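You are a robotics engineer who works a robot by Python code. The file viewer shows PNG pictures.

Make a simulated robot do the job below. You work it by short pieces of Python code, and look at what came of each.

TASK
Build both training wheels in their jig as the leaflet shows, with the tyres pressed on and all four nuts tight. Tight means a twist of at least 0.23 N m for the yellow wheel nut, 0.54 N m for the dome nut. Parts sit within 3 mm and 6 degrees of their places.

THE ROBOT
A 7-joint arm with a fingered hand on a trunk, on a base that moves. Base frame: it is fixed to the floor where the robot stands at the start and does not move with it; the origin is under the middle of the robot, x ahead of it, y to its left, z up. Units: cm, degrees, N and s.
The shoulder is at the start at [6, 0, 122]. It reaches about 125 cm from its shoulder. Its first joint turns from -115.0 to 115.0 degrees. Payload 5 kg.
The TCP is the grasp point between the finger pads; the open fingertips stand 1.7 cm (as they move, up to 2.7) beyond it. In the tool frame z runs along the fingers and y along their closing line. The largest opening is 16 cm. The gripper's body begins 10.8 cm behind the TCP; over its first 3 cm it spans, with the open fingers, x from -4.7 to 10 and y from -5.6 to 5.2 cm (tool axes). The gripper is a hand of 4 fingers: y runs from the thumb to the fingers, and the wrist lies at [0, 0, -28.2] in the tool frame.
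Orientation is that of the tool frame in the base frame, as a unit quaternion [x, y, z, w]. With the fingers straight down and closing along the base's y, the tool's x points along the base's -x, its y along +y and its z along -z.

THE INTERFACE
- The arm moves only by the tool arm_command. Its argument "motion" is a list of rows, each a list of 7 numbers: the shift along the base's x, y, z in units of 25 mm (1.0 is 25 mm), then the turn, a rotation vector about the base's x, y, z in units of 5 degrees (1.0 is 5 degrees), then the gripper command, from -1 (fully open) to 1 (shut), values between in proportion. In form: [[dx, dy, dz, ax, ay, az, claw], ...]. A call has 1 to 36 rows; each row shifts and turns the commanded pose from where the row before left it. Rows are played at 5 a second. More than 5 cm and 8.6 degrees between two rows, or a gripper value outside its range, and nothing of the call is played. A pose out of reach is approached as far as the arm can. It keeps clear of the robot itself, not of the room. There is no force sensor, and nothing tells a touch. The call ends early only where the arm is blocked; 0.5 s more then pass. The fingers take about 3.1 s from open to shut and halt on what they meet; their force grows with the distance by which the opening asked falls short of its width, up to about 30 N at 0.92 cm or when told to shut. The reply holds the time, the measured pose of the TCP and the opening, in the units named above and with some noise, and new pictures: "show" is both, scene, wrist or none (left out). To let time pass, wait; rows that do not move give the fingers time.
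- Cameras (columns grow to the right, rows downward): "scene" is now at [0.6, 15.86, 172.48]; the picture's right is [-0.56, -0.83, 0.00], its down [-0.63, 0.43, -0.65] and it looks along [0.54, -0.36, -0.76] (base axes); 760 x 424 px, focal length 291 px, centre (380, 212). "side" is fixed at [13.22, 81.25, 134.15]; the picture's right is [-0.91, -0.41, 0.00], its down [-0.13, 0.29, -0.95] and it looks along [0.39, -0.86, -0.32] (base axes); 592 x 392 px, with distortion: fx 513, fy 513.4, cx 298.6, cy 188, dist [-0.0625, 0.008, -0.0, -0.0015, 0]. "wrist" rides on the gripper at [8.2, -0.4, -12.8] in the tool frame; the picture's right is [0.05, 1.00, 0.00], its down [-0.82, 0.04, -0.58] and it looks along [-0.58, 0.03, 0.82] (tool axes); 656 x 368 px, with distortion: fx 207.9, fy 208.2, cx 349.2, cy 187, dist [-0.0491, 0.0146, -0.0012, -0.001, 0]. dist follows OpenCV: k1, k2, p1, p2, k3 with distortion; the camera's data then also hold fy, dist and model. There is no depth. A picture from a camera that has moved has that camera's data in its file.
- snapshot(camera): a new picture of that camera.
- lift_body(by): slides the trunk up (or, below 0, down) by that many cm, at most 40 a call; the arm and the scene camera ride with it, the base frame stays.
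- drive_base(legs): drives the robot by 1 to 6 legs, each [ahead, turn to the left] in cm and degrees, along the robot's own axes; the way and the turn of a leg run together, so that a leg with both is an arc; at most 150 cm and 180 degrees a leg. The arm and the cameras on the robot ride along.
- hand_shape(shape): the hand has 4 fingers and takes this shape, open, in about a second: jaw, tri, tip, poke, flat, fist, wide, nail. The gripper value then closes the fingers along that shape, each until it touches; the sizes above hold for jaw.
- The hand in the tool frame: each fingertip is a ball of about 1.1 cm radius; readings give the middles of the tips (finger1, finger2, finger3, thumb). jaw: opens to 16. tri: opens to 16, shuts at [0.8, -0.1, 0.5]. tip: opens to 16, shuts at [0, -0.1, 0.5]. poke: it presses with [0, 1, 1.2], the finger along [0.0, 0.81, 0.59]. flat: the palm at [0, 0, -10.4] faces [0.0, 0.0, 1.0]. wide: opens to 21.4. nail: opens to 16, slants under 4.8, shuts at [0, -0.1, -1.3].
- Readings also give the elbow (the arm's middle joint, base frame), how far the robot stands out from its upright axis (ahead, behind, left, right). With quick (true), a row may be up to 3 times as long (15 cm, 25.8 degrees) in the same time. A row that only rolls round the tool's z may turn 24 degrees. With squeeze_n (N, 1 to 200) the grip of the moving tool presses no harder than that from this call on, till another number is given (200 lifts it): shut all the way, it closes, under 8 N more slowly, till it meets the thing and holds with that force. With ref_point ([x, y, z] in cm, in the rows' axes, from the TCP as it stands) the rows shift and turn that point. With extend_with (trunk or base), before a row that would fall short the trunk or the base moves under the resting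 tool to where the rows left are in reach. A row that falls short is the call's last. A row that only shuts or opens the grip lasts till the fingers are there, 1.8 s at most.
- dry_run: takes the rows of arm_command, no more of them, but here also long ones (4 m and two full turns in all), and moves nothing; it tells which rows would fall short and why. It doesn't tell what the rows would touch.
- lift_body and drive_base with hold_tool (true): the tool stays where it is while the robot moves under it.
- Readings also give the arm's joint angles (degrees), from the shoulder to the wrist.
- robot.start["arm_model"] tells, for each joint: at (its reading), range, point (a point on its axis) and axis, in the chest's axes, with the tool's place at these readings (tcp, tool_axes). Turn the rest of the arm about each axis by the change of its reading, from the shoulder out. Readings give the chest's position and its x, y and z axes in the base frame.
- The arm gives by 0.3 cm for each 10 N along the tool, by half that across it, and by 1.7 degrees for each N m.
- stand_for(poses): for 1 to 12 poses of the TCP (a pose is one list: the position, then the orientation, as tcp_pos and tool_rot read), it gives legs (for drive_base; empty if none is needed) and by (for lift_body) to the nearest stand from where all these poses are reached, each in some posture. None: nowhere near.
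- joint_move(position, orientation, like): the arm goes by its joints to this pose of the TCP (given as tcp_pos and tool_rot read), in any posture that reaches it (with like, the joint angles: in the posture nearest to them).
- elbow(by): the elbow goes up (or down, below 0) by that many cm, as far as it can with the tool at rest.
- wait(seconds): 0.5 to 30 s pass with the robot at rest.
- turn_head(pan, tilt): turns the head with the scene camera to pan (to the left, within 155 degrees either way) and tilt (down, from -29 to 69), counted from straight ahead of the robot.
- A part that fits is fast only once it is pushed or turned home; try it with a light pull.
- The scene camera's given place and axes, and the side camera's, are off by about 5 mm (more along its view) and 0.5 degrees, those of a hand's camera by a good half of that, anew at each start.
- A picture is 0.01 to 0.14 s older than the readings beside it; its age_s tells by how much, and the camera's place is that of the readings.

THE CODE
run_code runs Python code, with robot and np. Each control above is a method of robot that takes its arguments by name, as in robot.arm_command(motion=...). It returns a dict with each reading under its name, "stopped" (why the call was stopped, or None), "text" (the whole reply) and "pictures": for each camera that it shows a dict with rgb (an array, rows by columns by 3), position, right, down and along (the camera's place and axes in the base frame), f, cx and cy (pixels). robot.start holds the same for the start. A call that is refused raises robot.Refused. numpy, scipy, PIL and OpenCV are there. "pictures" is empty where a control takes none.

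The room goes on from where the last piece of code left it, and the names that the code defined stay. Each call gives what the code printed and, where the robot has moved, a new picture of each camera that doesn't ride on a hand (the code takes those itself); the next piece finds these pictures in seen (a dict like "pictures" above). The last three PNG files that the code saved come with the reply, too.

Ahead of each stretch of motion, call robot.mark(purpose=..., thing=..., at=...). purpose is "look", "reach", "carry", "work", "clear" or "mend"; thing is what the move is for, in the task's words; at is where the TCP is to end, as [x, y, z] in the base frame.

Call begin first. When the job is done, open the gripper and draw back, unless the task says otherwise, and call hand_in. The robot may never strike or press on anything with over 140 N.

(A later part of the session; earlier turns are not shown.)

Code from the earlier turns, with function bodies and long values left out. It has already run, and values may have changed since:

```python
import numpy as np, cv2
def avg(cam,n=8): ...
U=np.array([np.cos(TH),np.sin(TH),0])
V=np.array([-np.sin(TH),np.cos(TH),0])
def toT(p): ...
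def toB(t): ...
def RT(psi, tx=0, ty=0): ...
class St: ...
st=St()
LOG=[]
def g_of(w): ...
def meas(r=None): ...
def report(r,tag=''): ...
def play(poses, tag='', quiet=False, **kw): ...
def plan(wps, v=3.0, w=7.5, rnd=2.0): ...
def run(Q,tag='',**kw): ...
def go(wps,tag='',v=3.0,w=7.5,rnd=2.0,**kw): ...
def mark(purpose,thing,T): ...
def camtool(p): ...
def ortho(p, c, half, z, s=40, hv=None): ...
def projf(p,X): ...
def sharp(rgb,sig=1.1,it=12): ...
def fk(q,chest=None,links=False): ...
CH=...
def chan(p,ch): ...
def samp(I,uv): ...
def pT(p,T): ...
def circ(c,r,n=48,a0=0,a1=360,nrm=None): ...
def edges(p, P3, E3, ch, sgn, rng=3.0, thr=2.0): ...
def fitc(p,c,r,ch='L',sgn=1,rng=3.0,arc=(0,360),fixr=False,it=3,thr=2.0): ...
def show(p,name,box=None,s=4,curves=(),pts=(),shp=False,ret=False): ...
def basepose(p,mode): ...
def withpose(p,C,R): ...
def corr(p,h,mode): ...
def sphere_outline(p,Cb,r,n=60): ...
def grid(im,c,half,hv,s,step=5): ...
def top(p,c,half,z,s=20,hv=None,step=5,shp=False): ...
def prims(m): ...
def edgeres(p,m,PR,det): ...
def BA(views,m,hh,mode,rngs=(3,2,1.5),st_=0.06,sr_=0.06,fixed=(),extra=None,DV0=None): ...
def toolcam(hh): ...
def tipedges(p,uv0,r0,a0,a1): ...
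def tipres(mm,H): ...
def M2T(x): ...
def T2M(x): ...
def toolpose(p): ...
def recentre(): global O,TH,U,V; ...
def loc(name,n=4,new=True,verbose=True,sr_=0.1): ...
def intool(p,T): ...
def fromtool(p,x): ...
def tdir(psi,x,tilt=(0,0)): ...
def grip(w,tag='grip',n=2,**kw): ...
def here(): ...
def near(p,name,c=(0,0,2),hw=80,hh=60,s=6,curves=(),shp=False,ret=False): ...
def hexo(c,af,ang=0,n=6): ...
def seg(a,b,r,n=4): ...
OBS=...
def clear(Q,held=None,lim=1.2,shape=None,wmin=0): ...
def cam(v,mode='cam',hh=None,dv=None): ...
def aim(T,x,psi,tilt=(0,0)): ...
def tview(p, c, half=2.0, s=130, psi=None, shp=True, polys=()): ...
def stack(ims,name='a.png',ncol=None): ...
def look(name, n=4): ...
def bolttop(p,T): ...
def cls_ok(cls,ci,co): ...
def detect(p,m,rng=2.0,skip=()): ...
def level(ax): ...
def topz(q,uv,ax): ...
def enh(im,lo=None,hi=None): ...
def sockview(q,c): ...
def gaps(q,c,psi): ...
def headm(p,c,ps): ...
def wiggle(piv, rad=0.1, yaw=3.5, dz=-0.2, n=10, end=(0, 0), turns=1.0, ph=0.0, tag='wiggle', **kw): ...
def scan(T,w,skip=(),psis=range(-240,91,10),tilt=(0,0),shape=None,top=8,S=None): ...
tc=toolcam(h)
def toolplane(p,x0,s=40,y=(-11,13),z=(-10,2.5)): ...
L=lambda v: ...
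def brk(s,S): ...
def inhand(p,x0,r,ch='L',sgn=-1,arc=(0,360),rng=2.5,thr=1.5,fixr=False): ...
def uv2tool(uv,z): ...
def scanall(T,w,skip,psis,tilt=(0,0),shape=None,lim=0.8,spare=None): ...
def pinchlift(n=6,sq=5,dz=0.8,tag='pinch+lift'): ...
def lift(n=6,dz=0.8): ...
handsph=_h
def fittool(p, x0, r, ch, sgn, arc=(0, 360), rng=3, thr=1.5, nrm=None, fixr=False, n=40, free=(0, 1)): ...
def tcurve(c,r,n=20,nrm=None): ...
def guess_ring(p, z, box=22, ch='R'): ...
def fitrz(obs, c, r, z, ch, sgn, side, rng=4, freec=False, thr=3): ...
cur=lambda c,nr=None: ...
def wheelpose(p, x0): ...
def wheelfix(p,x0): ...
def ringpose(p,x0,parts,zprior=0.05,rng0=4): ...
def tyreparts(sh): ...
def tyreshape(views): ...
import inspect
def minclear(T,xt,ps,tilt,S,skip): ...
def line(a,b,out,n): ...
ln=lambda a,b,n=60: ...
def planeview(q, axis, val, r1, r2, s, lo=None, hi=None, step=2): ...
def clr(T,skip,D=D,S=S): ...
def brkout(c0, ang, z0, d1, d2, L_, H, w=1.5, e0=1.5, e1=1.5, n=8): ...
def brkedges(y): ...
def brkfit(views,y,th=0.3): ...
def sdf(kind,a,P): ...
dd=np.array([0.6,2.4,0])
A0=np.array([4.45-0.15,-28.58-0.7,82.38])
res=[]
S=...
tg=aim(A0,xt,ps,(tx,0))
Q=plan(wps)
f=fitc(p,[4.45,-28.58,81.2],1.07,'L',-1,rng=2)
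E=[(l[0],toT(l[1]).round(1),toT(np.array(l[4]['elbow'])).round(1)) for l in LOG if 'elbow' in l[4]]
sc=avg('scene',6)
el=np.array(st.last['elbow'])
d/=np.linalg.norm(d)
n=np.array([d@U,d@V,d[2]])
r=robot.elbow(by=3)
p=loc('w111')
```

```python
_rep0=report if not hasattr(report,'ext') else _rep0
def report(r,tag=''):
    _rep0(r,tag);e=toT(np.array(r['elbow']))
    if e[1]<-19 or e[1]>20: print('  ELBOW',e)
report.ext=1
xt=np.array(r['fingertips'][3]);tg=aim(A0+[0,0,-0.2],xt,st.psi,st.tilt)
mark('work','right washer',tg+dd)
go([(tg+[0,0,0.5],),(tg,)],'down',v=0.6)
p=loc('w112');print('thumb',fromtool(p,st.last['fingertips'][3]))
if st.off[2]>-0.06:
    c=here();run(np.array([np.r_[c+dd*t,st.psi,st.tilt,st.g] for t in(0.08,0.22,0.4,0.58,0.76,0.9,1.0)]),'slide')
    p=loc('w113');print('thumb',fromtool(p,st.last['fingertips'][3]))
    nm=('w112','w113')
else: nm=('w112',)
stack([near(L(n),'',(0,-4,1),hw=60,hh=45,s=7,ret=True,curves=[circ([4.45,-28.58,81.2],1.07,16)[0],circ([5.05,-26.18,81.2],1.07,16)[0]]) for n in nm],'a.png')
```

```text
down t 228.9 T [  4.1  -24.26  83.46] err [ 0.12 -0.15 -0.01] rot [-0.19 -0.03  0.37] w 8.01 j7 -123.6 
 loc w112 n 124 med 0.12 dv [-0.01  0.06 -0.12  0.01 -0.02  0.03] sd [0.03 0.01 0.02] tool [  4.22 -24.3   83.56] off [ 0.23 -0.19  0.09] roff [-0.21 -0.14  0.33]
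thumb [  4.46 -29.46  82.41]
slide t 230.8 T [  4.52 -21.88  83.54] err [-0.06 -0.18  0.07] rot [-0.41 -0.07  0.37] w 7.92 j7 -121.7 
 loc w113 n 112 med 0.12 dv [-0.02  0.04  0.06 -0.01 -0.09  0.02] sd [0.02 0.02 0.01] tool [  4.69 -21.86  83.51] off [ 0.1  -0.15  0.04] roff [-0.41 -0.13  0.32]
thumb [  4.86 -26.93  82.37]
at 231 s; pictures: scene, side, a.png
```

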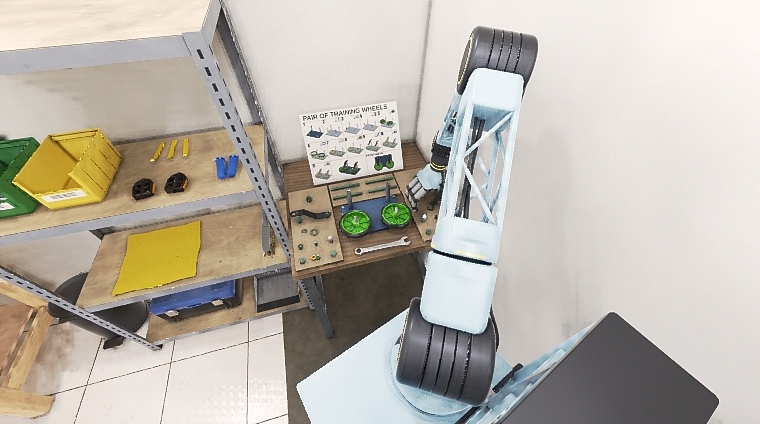

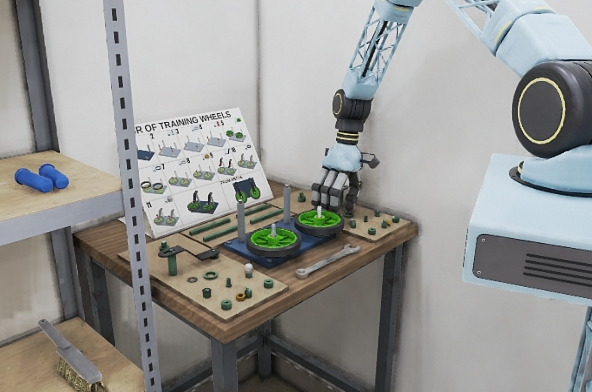

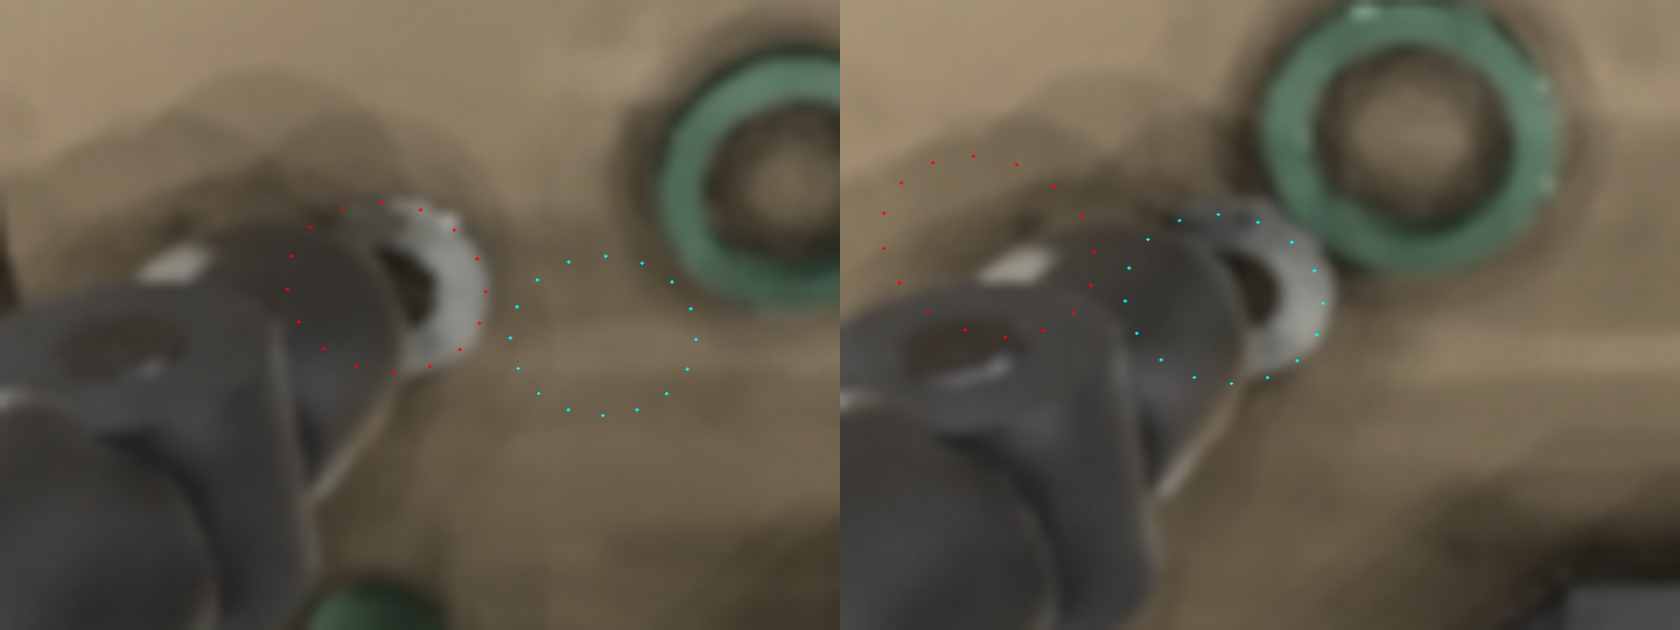

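```python
c=here()
run(np.array([np.r_[c+d,st.psi,st.tilt,st.g] for d in([0.17,-0.05,0],[0.34,-0.12,0],[0.34,-0.12,0],[0.34,-0.12,0.5])]),'slide')
mark('clear','right washer',[3.5,-21,94.5])
c=here();Q=plan([(c+[0,0,4],),(np.array([3.0,-21,94.8]),-8,None,(-2,-2))]);clear(Q,lim=2)
run(Q,'up')
p=loc('w114')
f=fitc(p,[5.15,-26.15,81.2],1.07,'L',-1,rng=3,thr=1.0);print(f and (f['c'],f['r'],f['n']))
show(p,'a.png',s=2.4,curves=[circ([5.15,-26.15,81.2],1.07,16)[0]])
scanall(here(),16,(),[st.psi],st.tilt,shape='nail',lim=3)
```

```text
slide t 232.0 T [  4.9  -21.81  83.73] err [-0.03  0.02 -0.24] rot [0.03 0.02 0.26] w 7.92 j7 -121.7 
  clear: {'boardR': (0.54, '0%', [0.0, -5.0, 0.0]), 'holdR': (1.11, '0%', [0.0, -5.0, 0.0]), 'wR2': (0.49, '0%', [0.0, -5.0, 0.0]), 'whlR': (1.02, '0%', [3.0, 6.0, -2.0]), 'brkR': (0.89, '0%', [-3.0, 5.0, 1.0]), 'brkPinR': (1.17, '0%', [-3.0, 5.0, 1.0]), 'brkLoPedR': (1.38, '0%', [-3.0, 5.0, 1.0])}
up t 233.5 T [  3.   -20.87  94.77] err [ 0.    0.13 -0.03] rot [ 0.12  0.01 -0.19] w 7.92 j7 -108.7 
 loc w114 n 152 med 0.12 dv [ 0.02 -0.01 -0.12 -0.01 -0.02 -0.02] sd [0.04 0.03 0.03] tool [  3.17 -21.03  94.81] off [ 0.17 -0.03  0.01] roff [ 0.26 -0.12 -0.09]
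(array([  4.99, -26.  ,  81.2 ]), np.float64(1.5197542975960363), 27)
-8.0 [('wall', 3.0, [0, -9, -2])]
at 234 s; pictures: scene, side, a.png
```

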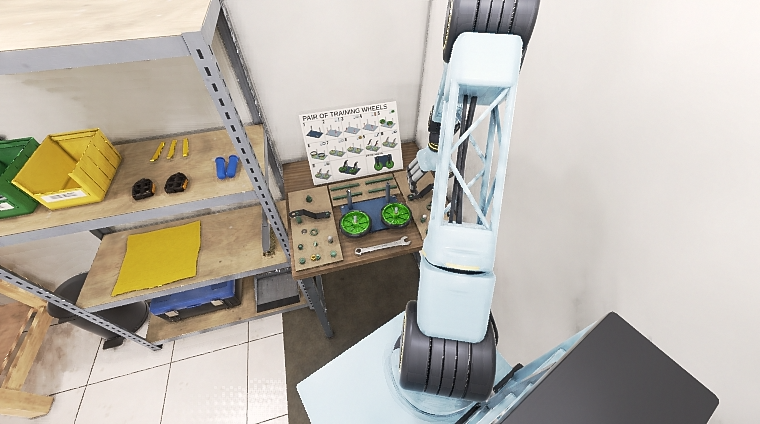

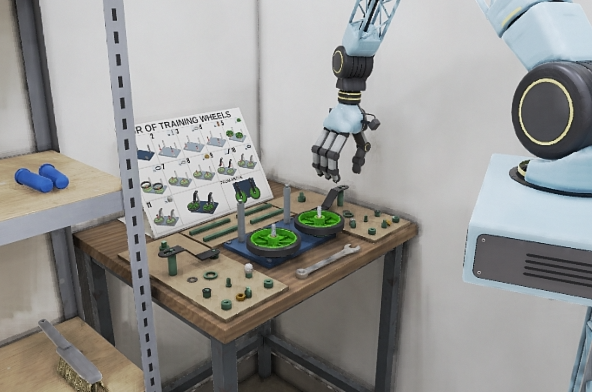

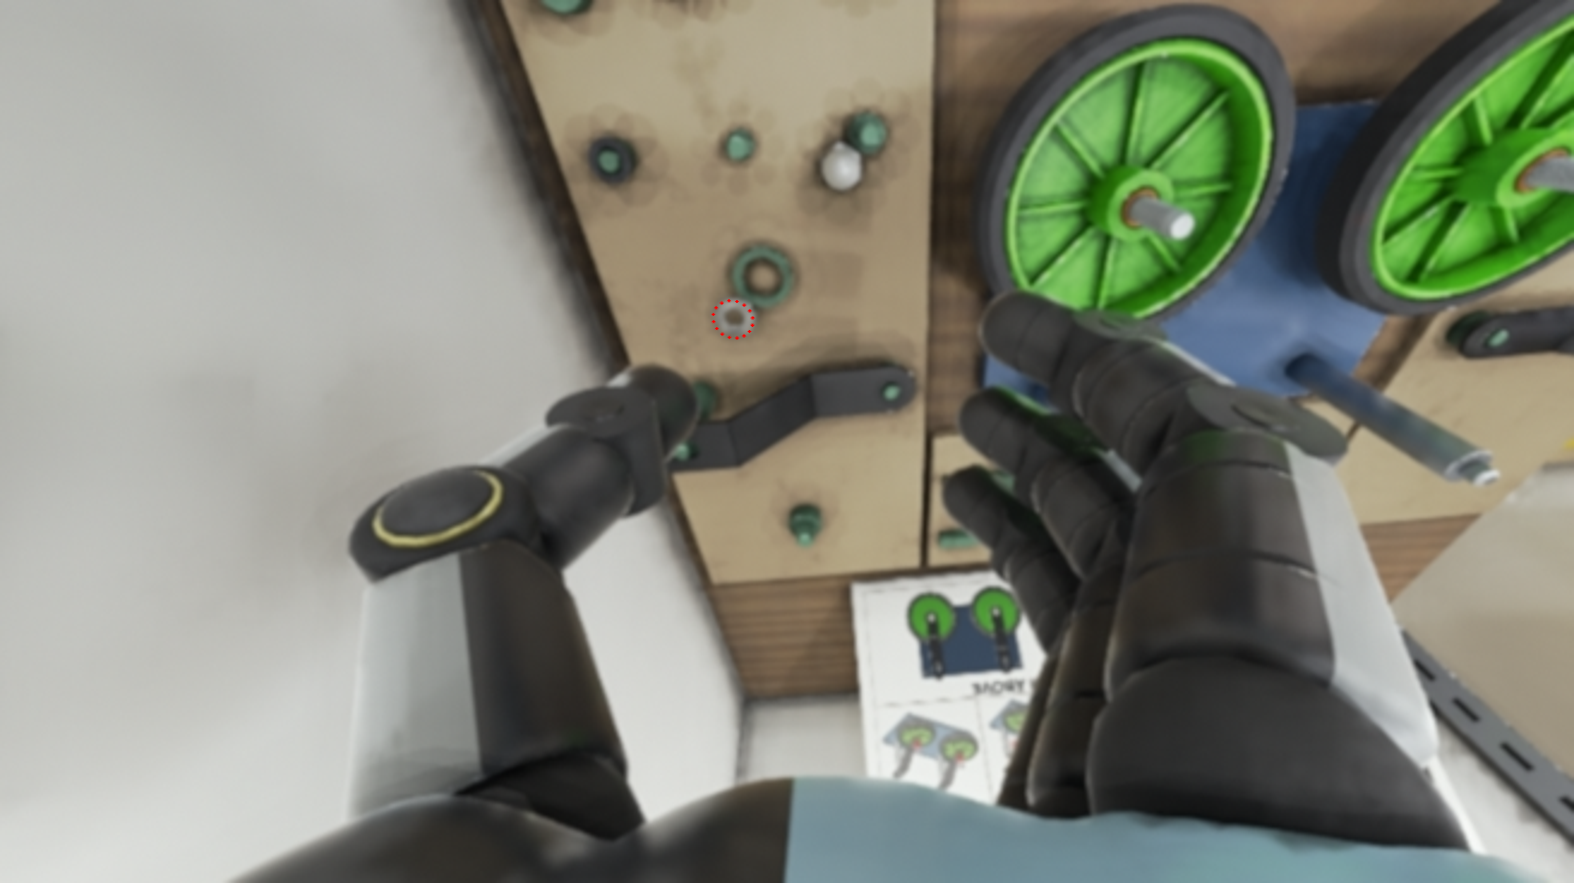

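```python
f=fitc(p,[5.15,-26.15,81.2],0.52,'L',1,rng=2,thr=1.0,fixr=True);print(f and (f['c'],f['r'],f['n']))
Wp=f['c'];S=handsph(2.9,'nail');res=[]
for tx in(-2,-1,0):
  for ty in(-4,-2,0):
    PS=np.arange(-30,-10,1);Dm=np.stack([np.stack([RT(ps,tx,ty).apply(S[:,:3]-[0,-0.2,-0.3])@a for a in(U,V,np.array([0,0,1.]))],-1) for ps in PS])
    ds=[clr(np.r_[Wp[:2],81.1+dz],('wR2','boardR'),Dm,S) for dz in(0,1,2,3,4,5)];nm=ds[0][1];d=np.min([a for a,b in ds],0);m=d.min(1);j=m.argmax();o=np.argsort(d[j])[:5];res.append((round(m[j],2),PS[j],tx,ty,[(nm[i],round(float(d[j,i]),2)) for i in o]))
for r in sorted(res,reverse=True):print(*r)
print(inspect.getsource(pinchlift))
```

```text
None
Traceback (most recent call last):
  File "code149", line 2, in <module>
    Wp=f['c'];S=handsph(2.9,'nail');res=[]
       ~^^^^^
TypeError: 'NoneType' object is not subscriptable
at 234 s; pictures: none, as the robot has not moved
```

```python
Wp=np.array([5.1,-26.1,81.2])
stack([enh(tview(p,Wp,2.5,120,polys=[circ(Wp,1.07,16)[0],circ(Wp,0.52,8)[0]]))],'a.png')
S=handsph(2.9,'nail');res=[]
for tx in(-2,-1,0):
  for ty in(-4,-2,0):
    PS=np.arange(-30,-10,1);Dm=np.stack([np.stack([RT(ps,tx,ty).apply(S[:,:3]-[0,-0.2,-0.3])@a for a in(U,V,np.array([0,0,1.]))],-1) for ps in PS])
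    ds=[clr(np.r_[Wp[:2],81.1+dz],('wR2','boardR'),Dm,S) for dz in(0,1,2,3,4,5)];nm=ds[0][1];d=np.min([a for a,b in ds],0);m=d.min(1);j=m.argmax();o=np.argsort(d[j])[:5];res.append((round(m[j],2),PS[j],tx,ty,[(nm[i],round(float(d[j,i]),2)) for i in o]))
for r in sorted(res,reverse=True):print(*r)
```

```text
0.51 -20 -2 -4 [('wall', 0.51), ('brkR', 0.55), ('jig', 0.56), ('holdR', 0.59), ('brkPinR', 1.01)]
0.46 -20 -1 -4 [('jig', 0.46), ('brkR', 0.46), ('holdR', 0.59), ('wall', 0.6), ('brkPinR', 0.89)]
0.44 -20 -1 -2 [('brkR', 0.44), ('jig', 0.51), ('wall', 0.53), ('holdR', 0.61), ('brkPinR', 0.88)]
0.44 -20 -2 -2 [('wall', 0.44), ('brkR', 0.5), ('holdR', 0.62), ('jig', 0.63), ('brkPinR', 0.99)]
0.38 -20 0 -4 [('jig', 0.38), ('brkR', 0.38), ('holdR', 0.58), ('wall', 0.7), ('brkPinR', 0.79)]
0.38 -20 -1 0 [('brkR', 0.38), ('wall', 0.47), ('jig', 0.57), ('holdR', 0.64), ('brkPinR', 0.86)]
0.37 -20 0 -2 [('brkR', 0.37), ('jig', 0.42), ('holdR', 0.61), ('wall', 0.63), ('brkPinR', 0.78)]
0.37 -21 -2 0 [('brkR', 0.37), ('wall', 0.42), ('holdR', 0.68), ('jig', 0.72), ('brkPinR', 1.04)]
0.33 -20 0 0 [('brkR', 0.33), ('jig', 0.46), ('wall', 0.56), ('holdR', 0.63), ('brkPinR', 0.77)]
at 234 s; pictures: a.png
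```

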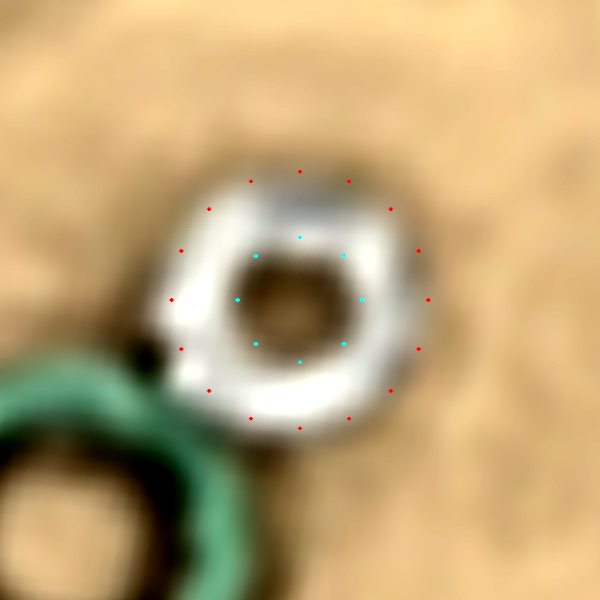

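```python
Wp=np.array([5.08,-26.04,81.1]);OBS['wR2']=('cyl',[5.08,-26.04,1.05,81.2])
mark('reach','right washer',Wp)
r=robot.hand_shape(shape='nail');st.shape='nail';st.g=-1;report(r,'shape')
st.off=np.array([0.14,0.0,-0.08]);ps=-20;tl=(-1,-2)
tg=aim(Wp,[0,-0.18,-0.3],ps,tl)
Q=plan([(tg+[-0.4,2.2,8.0],ps,2.95,tl),(tg+[0,0.15,5],),(tg+[0,0.05,1.3],)],v=2)
Ql=Q.copy();Ql[3:,6]=Q[:-3,6];Ql[:3,6]=-1;b=clear(Ql,lim=1.5);print(len(Q))
if min(v[0] for v in b.values())>0.45:
    run(Q,'reach');p=loc('w115');print(st.last['fingertips'])
    stack([enh(tview(p,Wp+[0,0,0.1],2.5,120,polys=[circ(Wp+[0,0,0.1],1.07,16)[0],circ(Wp+[0,0,0.1],0.52,8)[0]]))],'b.png')
    show(p,'a.png',s=2.4)
```

```text
shape t 234.4 T [  2.99 -20.9   94.75] err [-0.01  0.1  -0.05] rot [ 0.22  0.14 -0.07] w 15.99 j7 -108.7 
  clear: {'wall': (0.05, '81%', [0.0, -8.0, -6.0]), 'whlR': (0.86, '85%', [3.0, 12.0, -1.0]), 'brkR': (1.14, '98%', [0.0, 3.0, -2.0]), 'boardR': (1.31, '98%', [0.0, -3.0, -1.0]), 'jig': (1.37, '98%', [3.0, 12.0, -1.0]), 'holdR': (1.35, '98%', [0.0, 2.0, -1.0])}
17
at 234 s; pictures: scene, side
```

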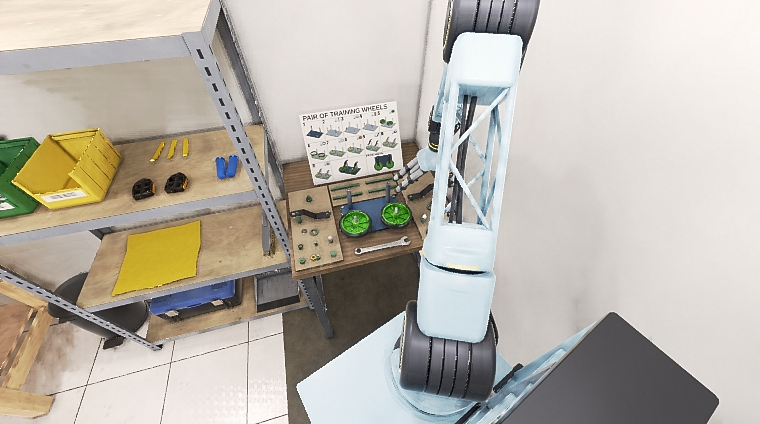

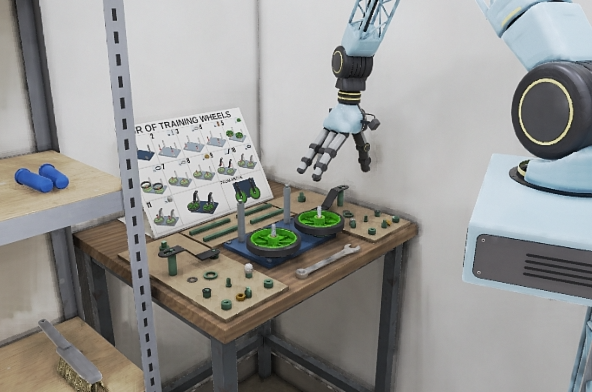

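```python
Q=plan([(tg+[-0.3,1.8,7.6],ps,2.95,tl)],v=2)
Ql=Q.copy();Ql[3:,6]=Q[:-3,6];Ql[:3,6]=-1;b=clear(Ql,lim=1.5);print(len(Q))
if min([v[0] for v in b.values()]+[9])>0.5:
    run(Q,'reach')
    Q=plan([(tg+[0,0.15,5],),(tg+[0,0.05,1.3],)],v=1.5);b=clear(Q,lim=1.5)
    run(Q,'reach');p=loc('w115');print(st.last['fingertips'])
    stack([enh(tview(p,Wp+[0,0,0.1],2.5,120,polys=[circ(Wp+[0,0,0.1],1.07,16)[0],circ(Wp+[0,0,0.1],0.52,8)[0]]))],'b.png')
    show(p,'a.png',s=2.4)
```

```text
clear: {'wall': (1.31, '97%', [0.0, -8.0, -6.0])}
14
reach t 237.7 T [  4.59 -24.09  88.59] err [-0.12 -0.02  0.11] rot [ 0.28 -0.08  0.24] w 3.13 j7 -100.3 
  clear: {'wall': (0.6, '95%', [0.0, -7.0, -6.0]), 'whlR': (0.89, '58%', [3.0, 12.0, -1.0]), 'brkR': (1.14, '95%', [0.0, 3.0, -2.0]), 'boardR': (1.31, '95%', [0.0, -3.0, -1.0]), 'jig': (1.37, '95%', [3.0, 12.0, -1.0]), 'holdR': (1.35, '95%', [0.0, 2.0, -1.0])}
reach t 239.6 T [  5.04 -25.61  82.16] err [ 0.03  0.21 -0.02] rot [ 0.28 -0.08  0.24] w 2.96 j7 -102.6 
 loc w115 n 81 med 0.12 dv [ 0.03 -0.02 -0.01  0.    0.02  0.06] sd [0.03 0.02 0.01] tool [  5.1  -25.83  82.16] off [ 0.09 -0.01 -0.02] roff [ 0.2  -0.05  0.28]
[[3.03, 12.4, -1.39], [0.02, 2.45, -1.15], [-2.98, 12.39, -1.51], [0.01, -2.87, -1.41]]
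at 240 s; pictures: scene, side, b.png, a.png
```

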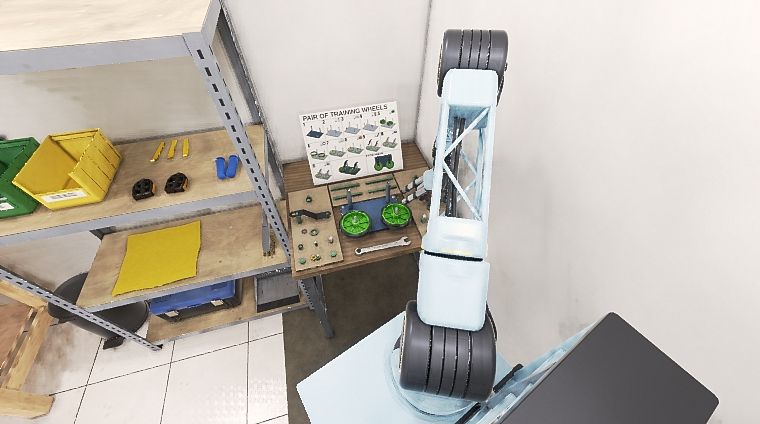

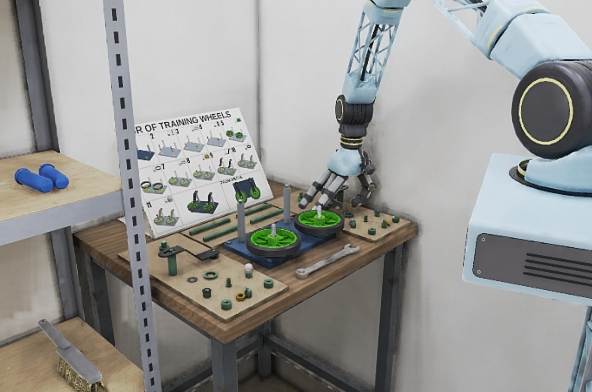

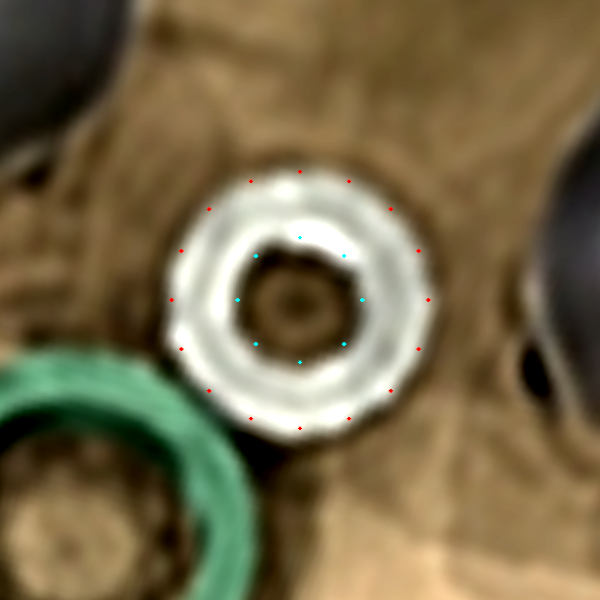

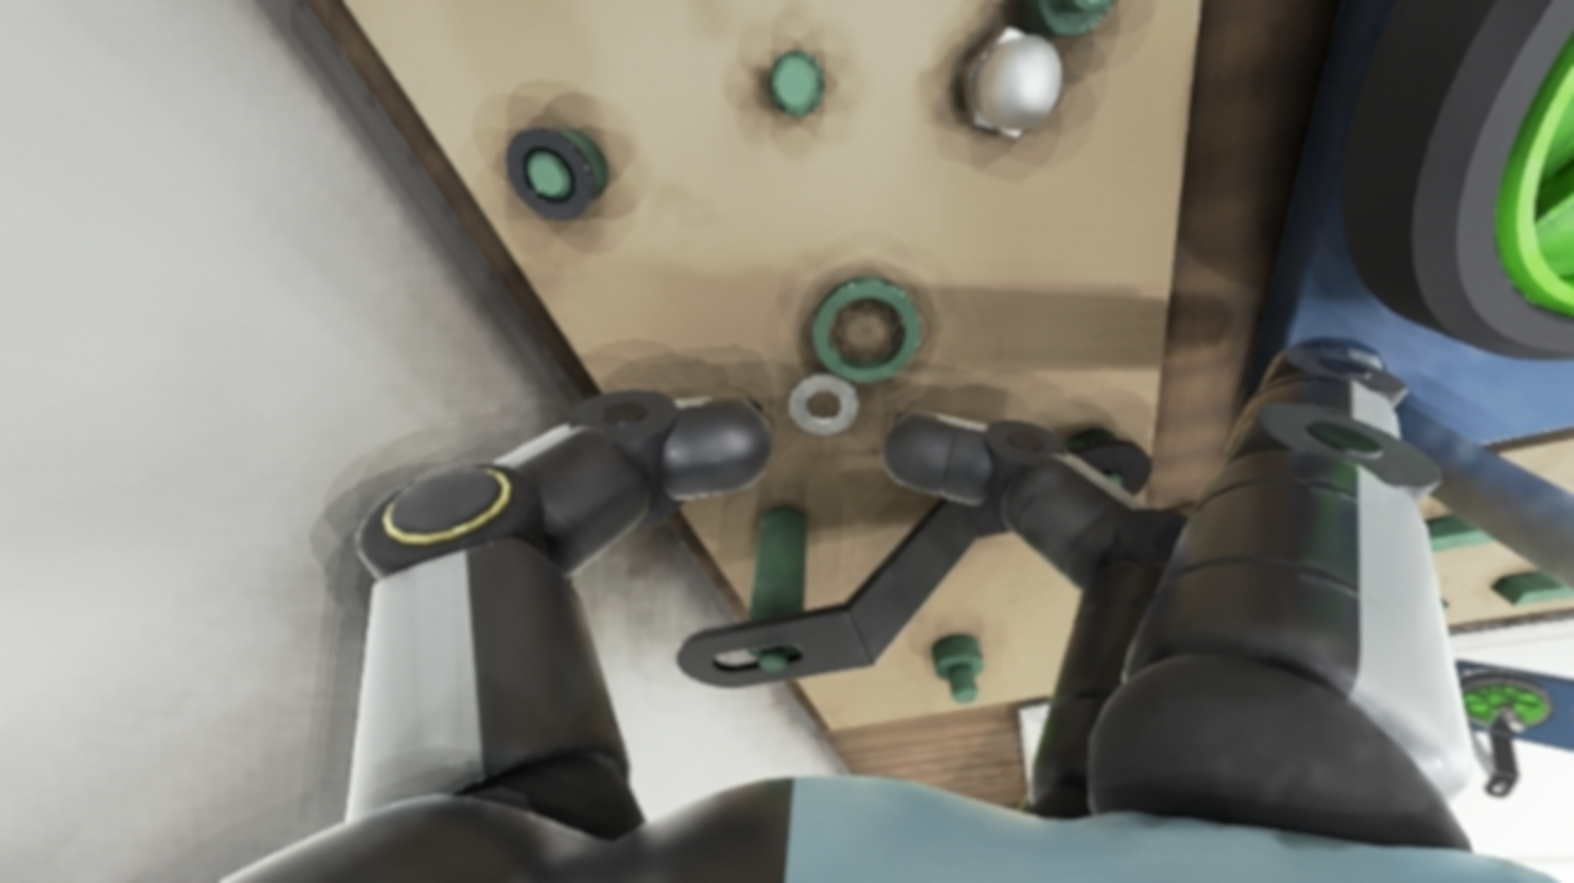

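```python
for i,l in enumerate(LOG):
    if l[4].get('shape')=='nail': print(i,l[0],l[4]['t'],round(l[3],2),toT(l[1]).round(1),l[4]['width'],l[4]['fingertips'][0],l[4]['fingertips'][2])
```

```text
41 nail 58.9 -1.0 [ 2.5 14.  94. ] 15.96 [2.99, 12.19, -1.18] [-2.94, 12.39, -1.48]
42 way 62.2 0.61 [ 4.3 19.  90. ] 3.46 [2.98, 12.04, -1.18] [-2.96, 12.23, -1.29]
43 down 64.0 0.61 [ 4.8 19.7 82. ] 3.13 [2.99, 12.52, -1.54] [-2.89, 12.52, -1.45]
44 touch 65.2 0.61 [ 4.9 19.7 80.9] 3.13 [2.99, 12.52, -1.54] [-2.89, 12.52, -1.45]
45 touch 66.0 0.61 [ 4.9 19.7 80.7] 3.1 [2.99, 12.52, -1.54] [-2.89, 12.52, -1.45]
46 grip 67.1 1.0 [ 4.9 19.7 80.7] 1.16 [2.99, 12.52, -1.54] [-2.89, 12.52, -1.45]
47 lift 68.8 1.0 [ 4.9 19.7 85.5] 1.18 [3.01, 9.98, 0.22] [-2.95, 10.02, 0.25]
48 carry 70.9 1.0 [-0.1  8.1 89.6] 1.18 [3.01, 9.98, 0.22] [-2.95, 10.02, 0.25]
49 lower 72.6 1.0 [-0.1  8.2 88.3] 1.18 [3.01, 9.98, 0.22] [-2.95, 10.02, 0.25]
50 slide 74.6 1.0 [-0.   8.2 83.7] 1.18 [3.01, 9.98, 0.22] [-2.95, 10.02, 0.25]
51 grip 76.1 0.6 [-0.   8.2 83.7] 3.14 [3.02, 12.52, -1.54] [-3.02, 12.05, -1.12]
52 reach 82.3 0.61 [  2.6 -20.2  82. ] 3.15 [3.02, 12.52, -1.54] [-2.98, 12.23, -1.28]
53 touch 83.9 0.61 [  2.8 -20.2  80.8] 3.15 [3.02, 12.52, -1.54] [-2.98, 12.23, -1.28]
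54 pinch+lift 86.0 1.0 [  2.8 -20.2  85.6] 0.0 [3.02, 11.9, -0.97] [-2.99, 11.5, -0.7]
55 touch 88.0 0.61 [  2.6 -20.2  80.6] 2.97 [2.97, 12.51, -1.48] [-3.09, 12.39, -1.4]
56 grip 88.7 1.0 [  2.6 -20.2  80.6] 2.17 [2.97, 12.51, -1.48] [-3.09, 12.39, -1.4]
57 grip 90.0 1.0 [  2.6 -20.2  80.6] 1.38 [3.0, 11.57, -0.72] [-3.04, 11.55, -0.72]
58 lift 91.6 1.0 [  2.6 -20.2  85.4] 1.38 [3.03, 10.89, -0.19] [-3.02, 10.9, -0.21]
59 carry 94.1 1.0 [ 0.3 -8.1 89.5] 1.38 [3.03, 10.89, -0.19] [-3.02, 10.9, -0.21]
60 lower 95.6 1.0 [ 0.2 -8.1 88.3] 1.38 [3.03, 10.89, -0.19] [-3.02, 10.9, -0.21]
61 slide 97.7 1.0 [ 0.3 -8.  83.7] 1.33 [3.03, 10.89, -0.19] [-3.02, 10.9, -0.21]
62 grip 99.4 0.6 [ 0.3 -8.  83.7] 3.2 [3.02, 12.19, -1.3] [-3.06, 12.33, -1.5]
63 to bolt 100.8 0.6 [ 0.7 -7.6 86.7] 3.2 [3.01, 12.18, -1.21] [-2.93, 12.5, -1.45]
64 grip 103.3 1.0 [ 0.7 -7.6 86.7] 0.43 [2.98, 9.92, 0.15] [-3.01, 10.03, 0.29]
65 upright 104.7 1.0 [ 0.1 -8.1 86.4] 0.49 [3.02, 9.61, 0.35] [-2.99, 9.58, 0.46]
66 grip 106.6 0.62 [ 0.1 -8.1 86.4] 3.05 [3.03, 12.39, -1.47] [-3.02, 12.38, -1.48]
67 up 108.5 0.62 [ -1.5 -14.   93.5] 3.05 [3.0, 12.46, -1.46] [-3.02, 12.38, -1.48]
133 shape 234.4 -1 [  3.  -21.   94.8] 15.99 [3.0, 12.25, -1.32] [-2.98, 12.24, -1.17]
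134 reach 237.7 0.63 [  4.7 -24.1  88.5] 3.13 [3.03, 12.48, -1.54] [-2.99, 12.09, -1.19]
135 reach 239.6 0.63 [  5.  -25.8  82.2] 2.96 [3.03, 12.4, -1.39] [-2.98, 12.39, -1.51]
at 240 s; pictures: none, as the robot has not moved
```

```python
Wp=np.array([5.06,-26.04,81.1]);tg=aim(Wp,[0,-0.18,-0.3],st.psi,st.tilt);tg[2]=80.66;print(tg,here())
go([(tg+[0,0,0.4],),(tg,)],'touch',v=0.6)
p=loc('w116');print(intool(p,Wp))
if st.off[2]>0.03 and toT(p['P'])[2]<80.9:
    r=grip(0,n=4,squeeze_n=5)
    if r['width']>1.8: r=grip(0,n=2)
    mark('carry','right washer',[0,-8,89.6])
    lift();p=loc('w117')
near(p,'a.png',(0,0,-0.3),hw=60,hh=40,s=8,shp=True)
```

```text
[  5.05 -25.86  80.66] [  5.01 -25.82  82.18]
touch t 240.7 T [  4.98 -25.84  80.8 ] err [-0.06  0.02  0.14] rot [ 0.17 -0.08  0.24] w 2.96 j7 -102.6 
 loc w116 n 67 med 0.12 dv [-0.06 -0.01 -0.02 -0.    0.01  0.03] sd [0.02 0.02 0.01] tool [  5.09 -25.97  80.81] off [ 0.05 -0.1   0.15] roff [ 0.23 -0.07  0.3 ]
[-0.   -0.07 -0.3 ]
grip t 242.7 T [  5.08 -25.55  80.77] err [0.04 0.32 0.11] rot [ 0.39 -0.2   0.46] w 1.29 j7 -102.9 
  tips [-0.08, 1.5, -1.2] [-0.04, -2.17, -1.33]
lift t 244.4 T [  4.8  -25.85  85.54] err [-0.25  0.01  0.08] rot [ 0.17 -0.08  0.35] w 1.28 j7 -102.0 
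 loc w117 n 99 med 0.13 dv [ 0.1   0.04 -0.11  0.   -0.06  0.03] sd [0.03 0.02 0.02] tool [  5.   -26.01  85.55] off [-0.05 -0.15  0.09] roff [ 0.14 -0.12  0.3 ]
at 244 s; pictures: scene, side, a.png
```

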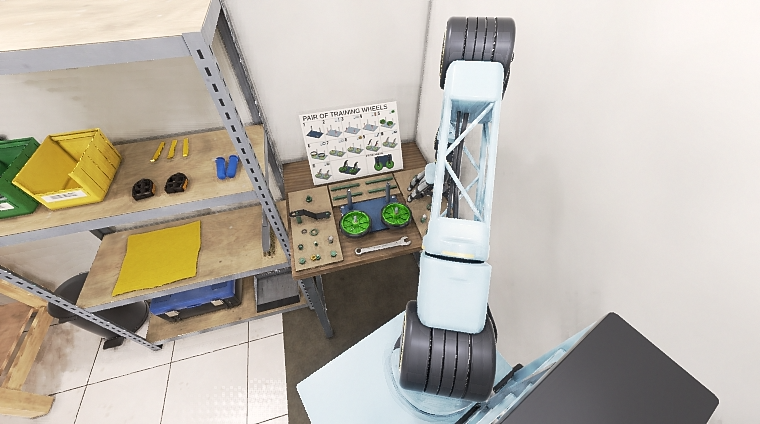

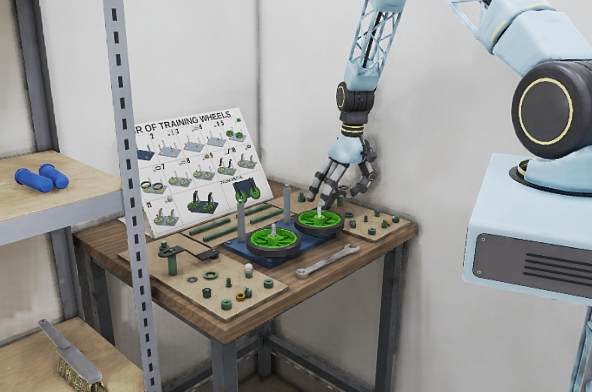

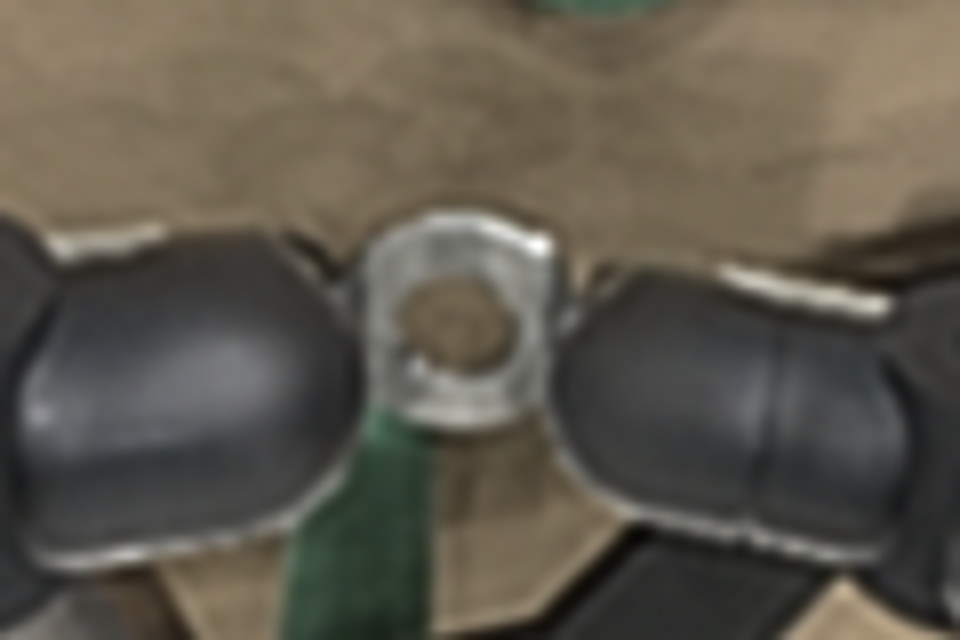

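```python
OBS.pop('wR2');print(st.last['fingertips'])
x0=uv2tool(projf(tc,np.array([0,-0.3,-0.35]))[0],-0.35)
xi=fittool(p,[0.05,-0.33,-0.35],0.52,'L',1,thr=1.0);xo=fittool(p,[0.05,-0.33,-0.35],1.07,'L',-1,arc=(-45,45),thr=1.0,fixr=True)
wC=xi;tl=(-1,-2);ps=-20;st.off=np.array([0.08,-0.05,-0.03])
tg=aim([0.0,-8.0,89.15+0.8],wC,ps,tl);c=here()
Q=plan([(np.r_[c[0]-1,c[1]+1,92.5],),(tg+[0,-1,3],),(tg,)]);b=clear(Q,lim=2)
S=handsph(1.3,'nail',True)
if min([v[0] for k,v in b.items() if k!='boltR']+[9])>0.5:
    run(Q,'carry');p=loc('w118')
    xi=fittool(p,wC,1.07,'L',-1,arc=(-50,50),thr=1.0,fixr=True);print('washer',fromtool(p,wC))
    near(p,'a.png',(0,0,-0.3),hw=50,hh=40,s=10,shp=True,curves=[tcurve(wC,0.52,12),circ([0,-8,89.15],0.38,12)[0],circ([0,-8,86.2],1.35,24)[0]])
```

```text
[[3.0, 10.0, 0.22], [-0.08, 1.5, -1.2], [-3.0, 10.02, 0.23], [-0.04, -2.17, -1.33]]
  fit [-0.01 -0.5  -0.35] r 0.59 n 10/40
  fit [-0.13 -0.27 -0.35] r 1.07 n 26/40
  clear: {'wall': (1.95, '0%', [0.0, -6.0, -6.0]), 'whlR': (1.25, '0%', [3.0, 12.0, -1.0]), 'brkR': (2.0, '0%', [0.0, 1.0, -1.0]), 'postR': (0.72, '47%', [-3.0, 12.0, -1.0]), 'boltR': (0.71, '97%', [0.0, -1.0, -1.0])}
carry t 247.1 T [ 0.13 -7.51 89.78] err [ 0.03 -0.03  0.14] rot [ 0.05 -0.08  0.34] w 1.28 j7 -88.8 
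 loc w118 n 185 med 0.12 dv [ 0.07 -0.09  0.06  0.01 -0.07  0.01] sd [0.03 0.02 0.02] tool [ 0.24 -7.52 89.81] off [ 0.14 -0.05  0.17] roff [ 0.13 -0.03  0.22]
  fit [-0.17 -0.25 -0.35] r 1.07 n 19/40
washer [ 0.06 -8.   90.15]
at 247 s; pictures: scene, side, a.png
```

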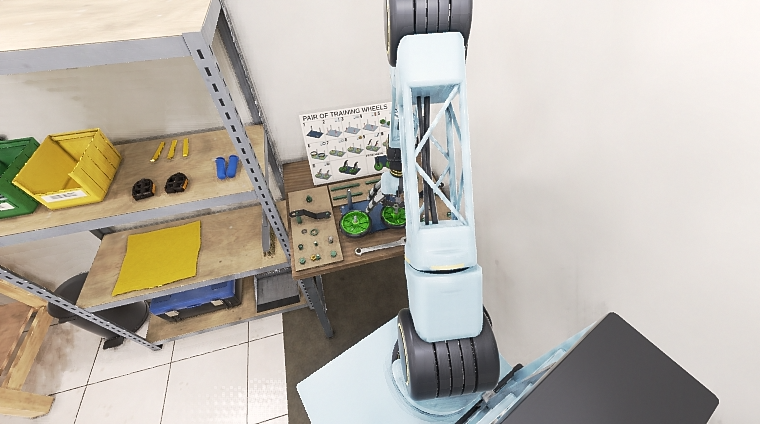

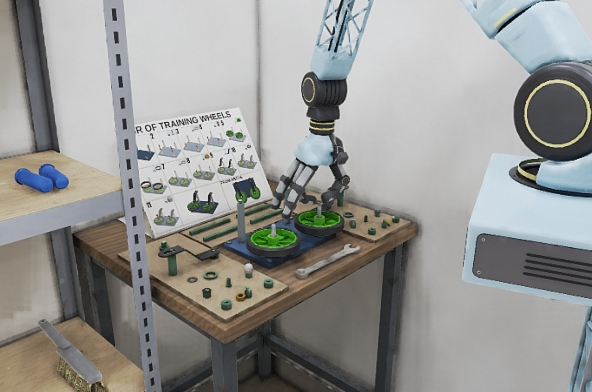

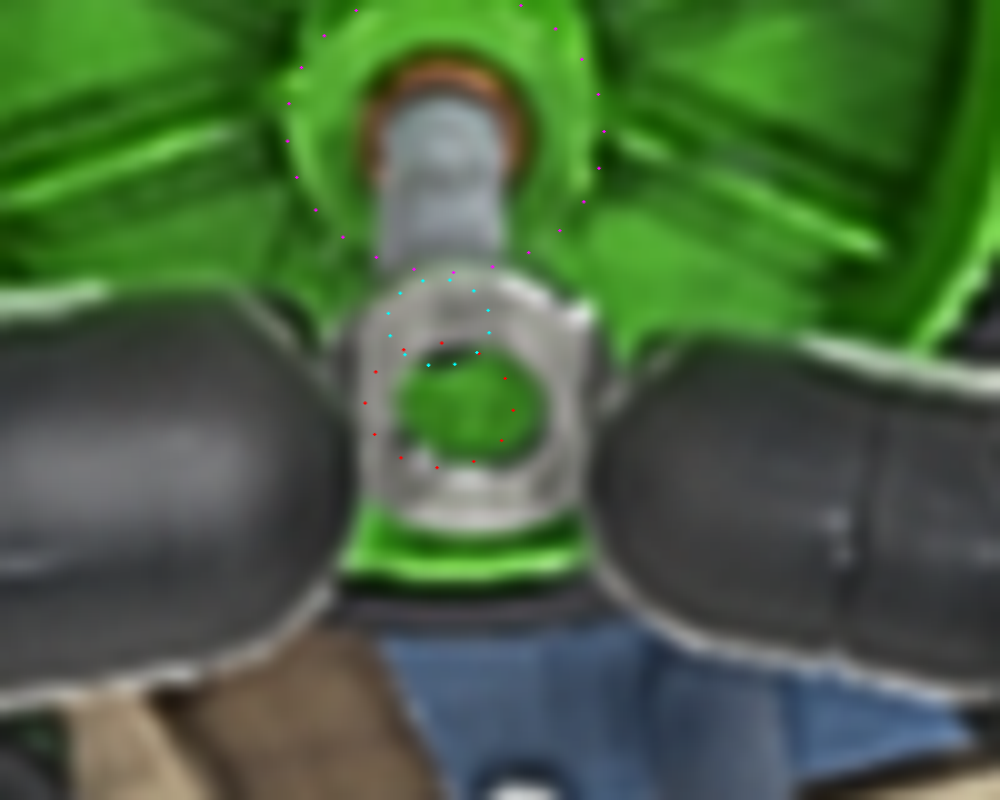

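```python
print(CH)
wC=fittool(p,[-0.05,-0.27,-0.35],0.52,'G',-1,thr=1.0);print('washer',fromtool(p,wC))
tg=aim([0.0,-8.0,89.15+0.35],wC,st.psi,st.tilt);c=here();print(tg-c)
run(np.array([np.r_[tg+[0,0,d],st.psi,st.tilt,st.g] for d in(0.3,0,-0.3,-0.6,-0.85)]),'lower')
p=loc('w119');print('washer',fromtool(p,wC))
near(p,'a.png',(0,0,-0.3),hw=50,hh=40,s=10,shp=True,curves=[tcurve(wC,0.52,12),circ([0,-8,89.15],0.38,12)[0],circ([0,-8,86.2],1.35,24)[0]])
```

```text
{'L': array([0.33, 0.34, 0.33]), 'B': array([0., 0., 1.]), 'R': array([1., 0., 0.]), 'G': array([0., 1., 0.]), 'GR': array([-1.,  1.,  0.]), 'BR': array([-1.,  0.,  1.]), 'GB': array([ 0.,  1., -1.]), 'RB': array([ 1.,  0., -1.]), 'RG': array([ 1., -1.,  0.])}
  fit [ 0.01 -0.25 -0.35] r 0.54 n 28/40
washer [ 0.13 -7.75 90.15]
[-0.13 -0.25 -0.65]
lower t 248.6 T [-0.12 -7.76 88.06] err [-0.08 -0.04 -0.08] rot [ 0.17 -0.08  0.35] w 1.28 j7 -89.2 
 loc w119 n 171 med 0.12 dv [ 0.   -0.04 -0.1   0.01  0.   -0.02] sd [0.03 0.02 0.02] tool [ 0.02 -7.84 88.09] off [ 0.05 -0.12 -0.05] roff [ 0.18 -0.08  0.26]
washer [-0.09 -8.07 88.43]
at 249 s; pictures: scene, side, a.png
```

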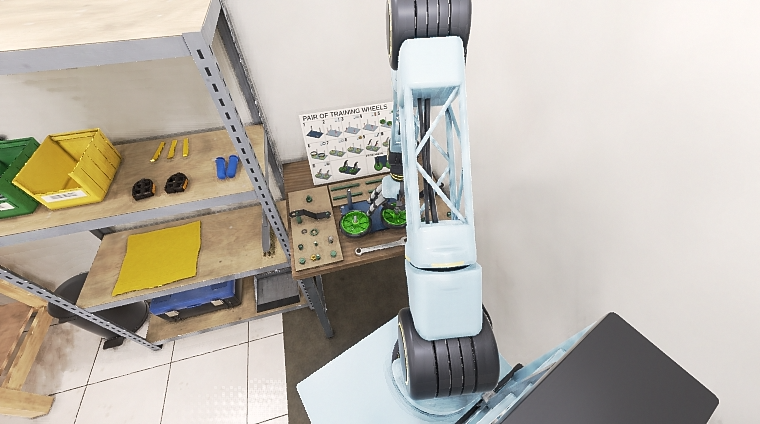

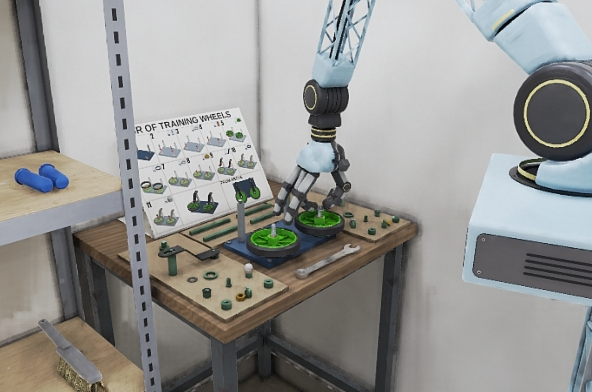

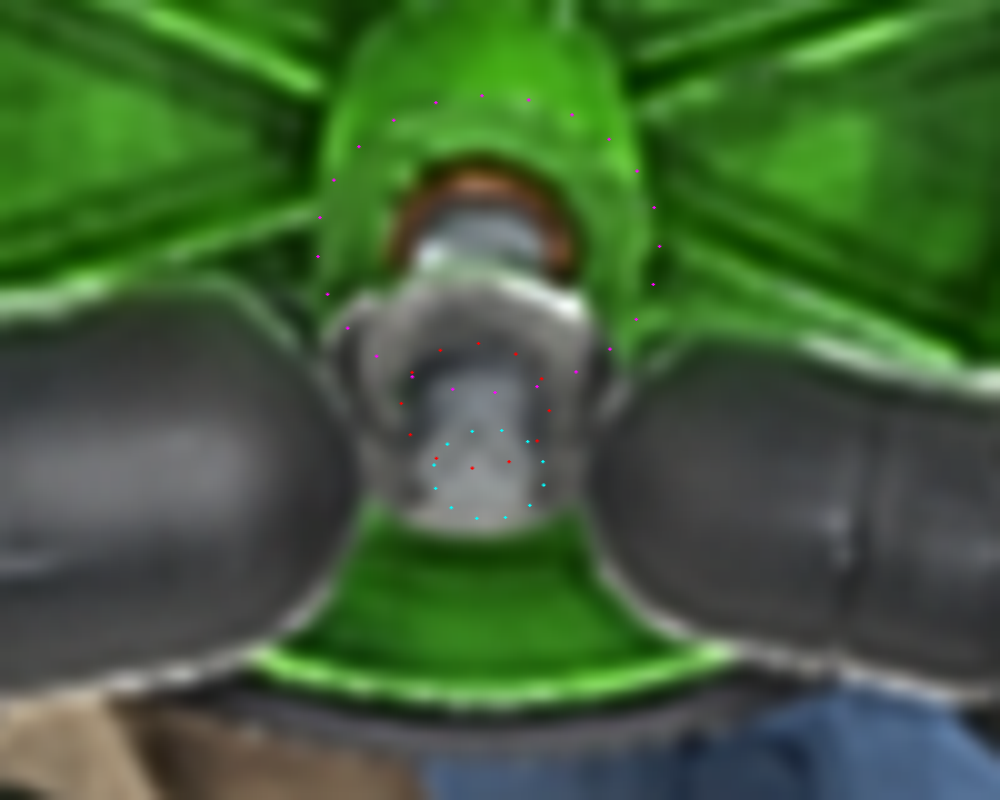

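```python
c=here();run(np.array([np.r_[c+d,st.psi,st.tilt,st.g] for d in([0.06,0.06,-0.25],[0.07,0.07,-0.5])]),'slide')
mark('clear','right washer',c+[0,0,6])
grip(3.0,n=3)
p=loc('w120');near(p,'a.png',(0,0,0.5),hw=60,hh=45,s=8,shp=True)
Wp=np.array([4.51,27.84,81.1]);S=handsph(3.0,'nail');res=[]
for tx in(-1,0):
  for ty in(-2,0,2):
    PS=np.arange(-250,90,2);Dm=np.stack([np.stack([RT(ps,tx,ty).apply(S[:,:3]-[0,-0.2,-0.3])@a for a in(U,V,np.array([0,0,1.]))],-1) for ps in PS])
    ds=[clr(np.r_[Wp[:2],81.1+dz],('wL1','boardL'),Dm,S) for dz in(0,2,4)];nm=ds[0][1];d=np.min([a for a,b in ds],0);m=d.min(1)
    for j in np.argsort(-m)[:2]:
        o=np.argsort(d[j])[:4];res.append((round(m[j],2),PS[j],tx,ty,[(nm[i],round(float(d[j,i]),2)) for i in o]))
for r in sorted(res,reverse=True)[:8]:print(*r)
```

```text
slide t 249.2 T [ 0.02 -7.66 87.48] err [-0.02 -0.01 -0.16] rot [0.29 0.04 0.2 ] w 1.28 j7 -89.1 
grip t 251.0 T [ 0.02 -7.67 87.5 ] err [-0.01 -0.02 -0.14] rot [ 0.28 -0.08  0.24] w 2.95 j7 -89.1 
  tips [0.04, 2.52, -1.09] [0.01, -2.78, -1.39]
 loc w120 n 181 med 0.12 dv [ 0.03  0.01 -0.01 -0.03 -0.05  0.  ] sd [0.03 0.02 0.02] tool [ 0.18 -7.74 87.58] off [ 0.14 -0.1  -0.06] roff [ 0.19 -0.07  0.26]
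0.28 24 0 -2 [('holdL', 0.28), ('brkL', 0.3), ('shelf', 1.1), ('brkPedL', 3.38)]
0.28 -152 -1 2 [('brkL', 0.28), ('holdL', 0.62), ('brkLoPedL', 1.02), ('brkPinL', 1.5)]
0.27 22 0 2 [('holdL', 0.27), ('shelf', 0.35), ('brkL', 0.36), ('brkPedL', 3.39)]
0.27 -152 0 2 [('brkL', 0.27), ('holdL', 0.61), ('brkLoPedL', 0.98), ('brkPinL', 1.5)]
0.26 24 -1 -2 [('holdL', 0.26), ('brkL', 0.3), ('shelf', 1.09), ('brkPedL', 3.38)]
0.26 -154 -1 2 [('brkL', 0.26), ('holdL', 0.53), ('brkLoPedL', 0.79), ('brkPinL', 1.19)]
0.26 -154 -1 0 [('brkL', 0.26), ('holdL', 0.56), ('brkLoPedL', 0.81), ('brkPinL', 1.25)]
0.26 -154 -1 -2 [('brkL', 0.26), ('holdL', 0.59), ('brkLoPedL', 0.84), ('brkPinL', 1.31)]
at 251 s; pictures: scene, side, a.png
```

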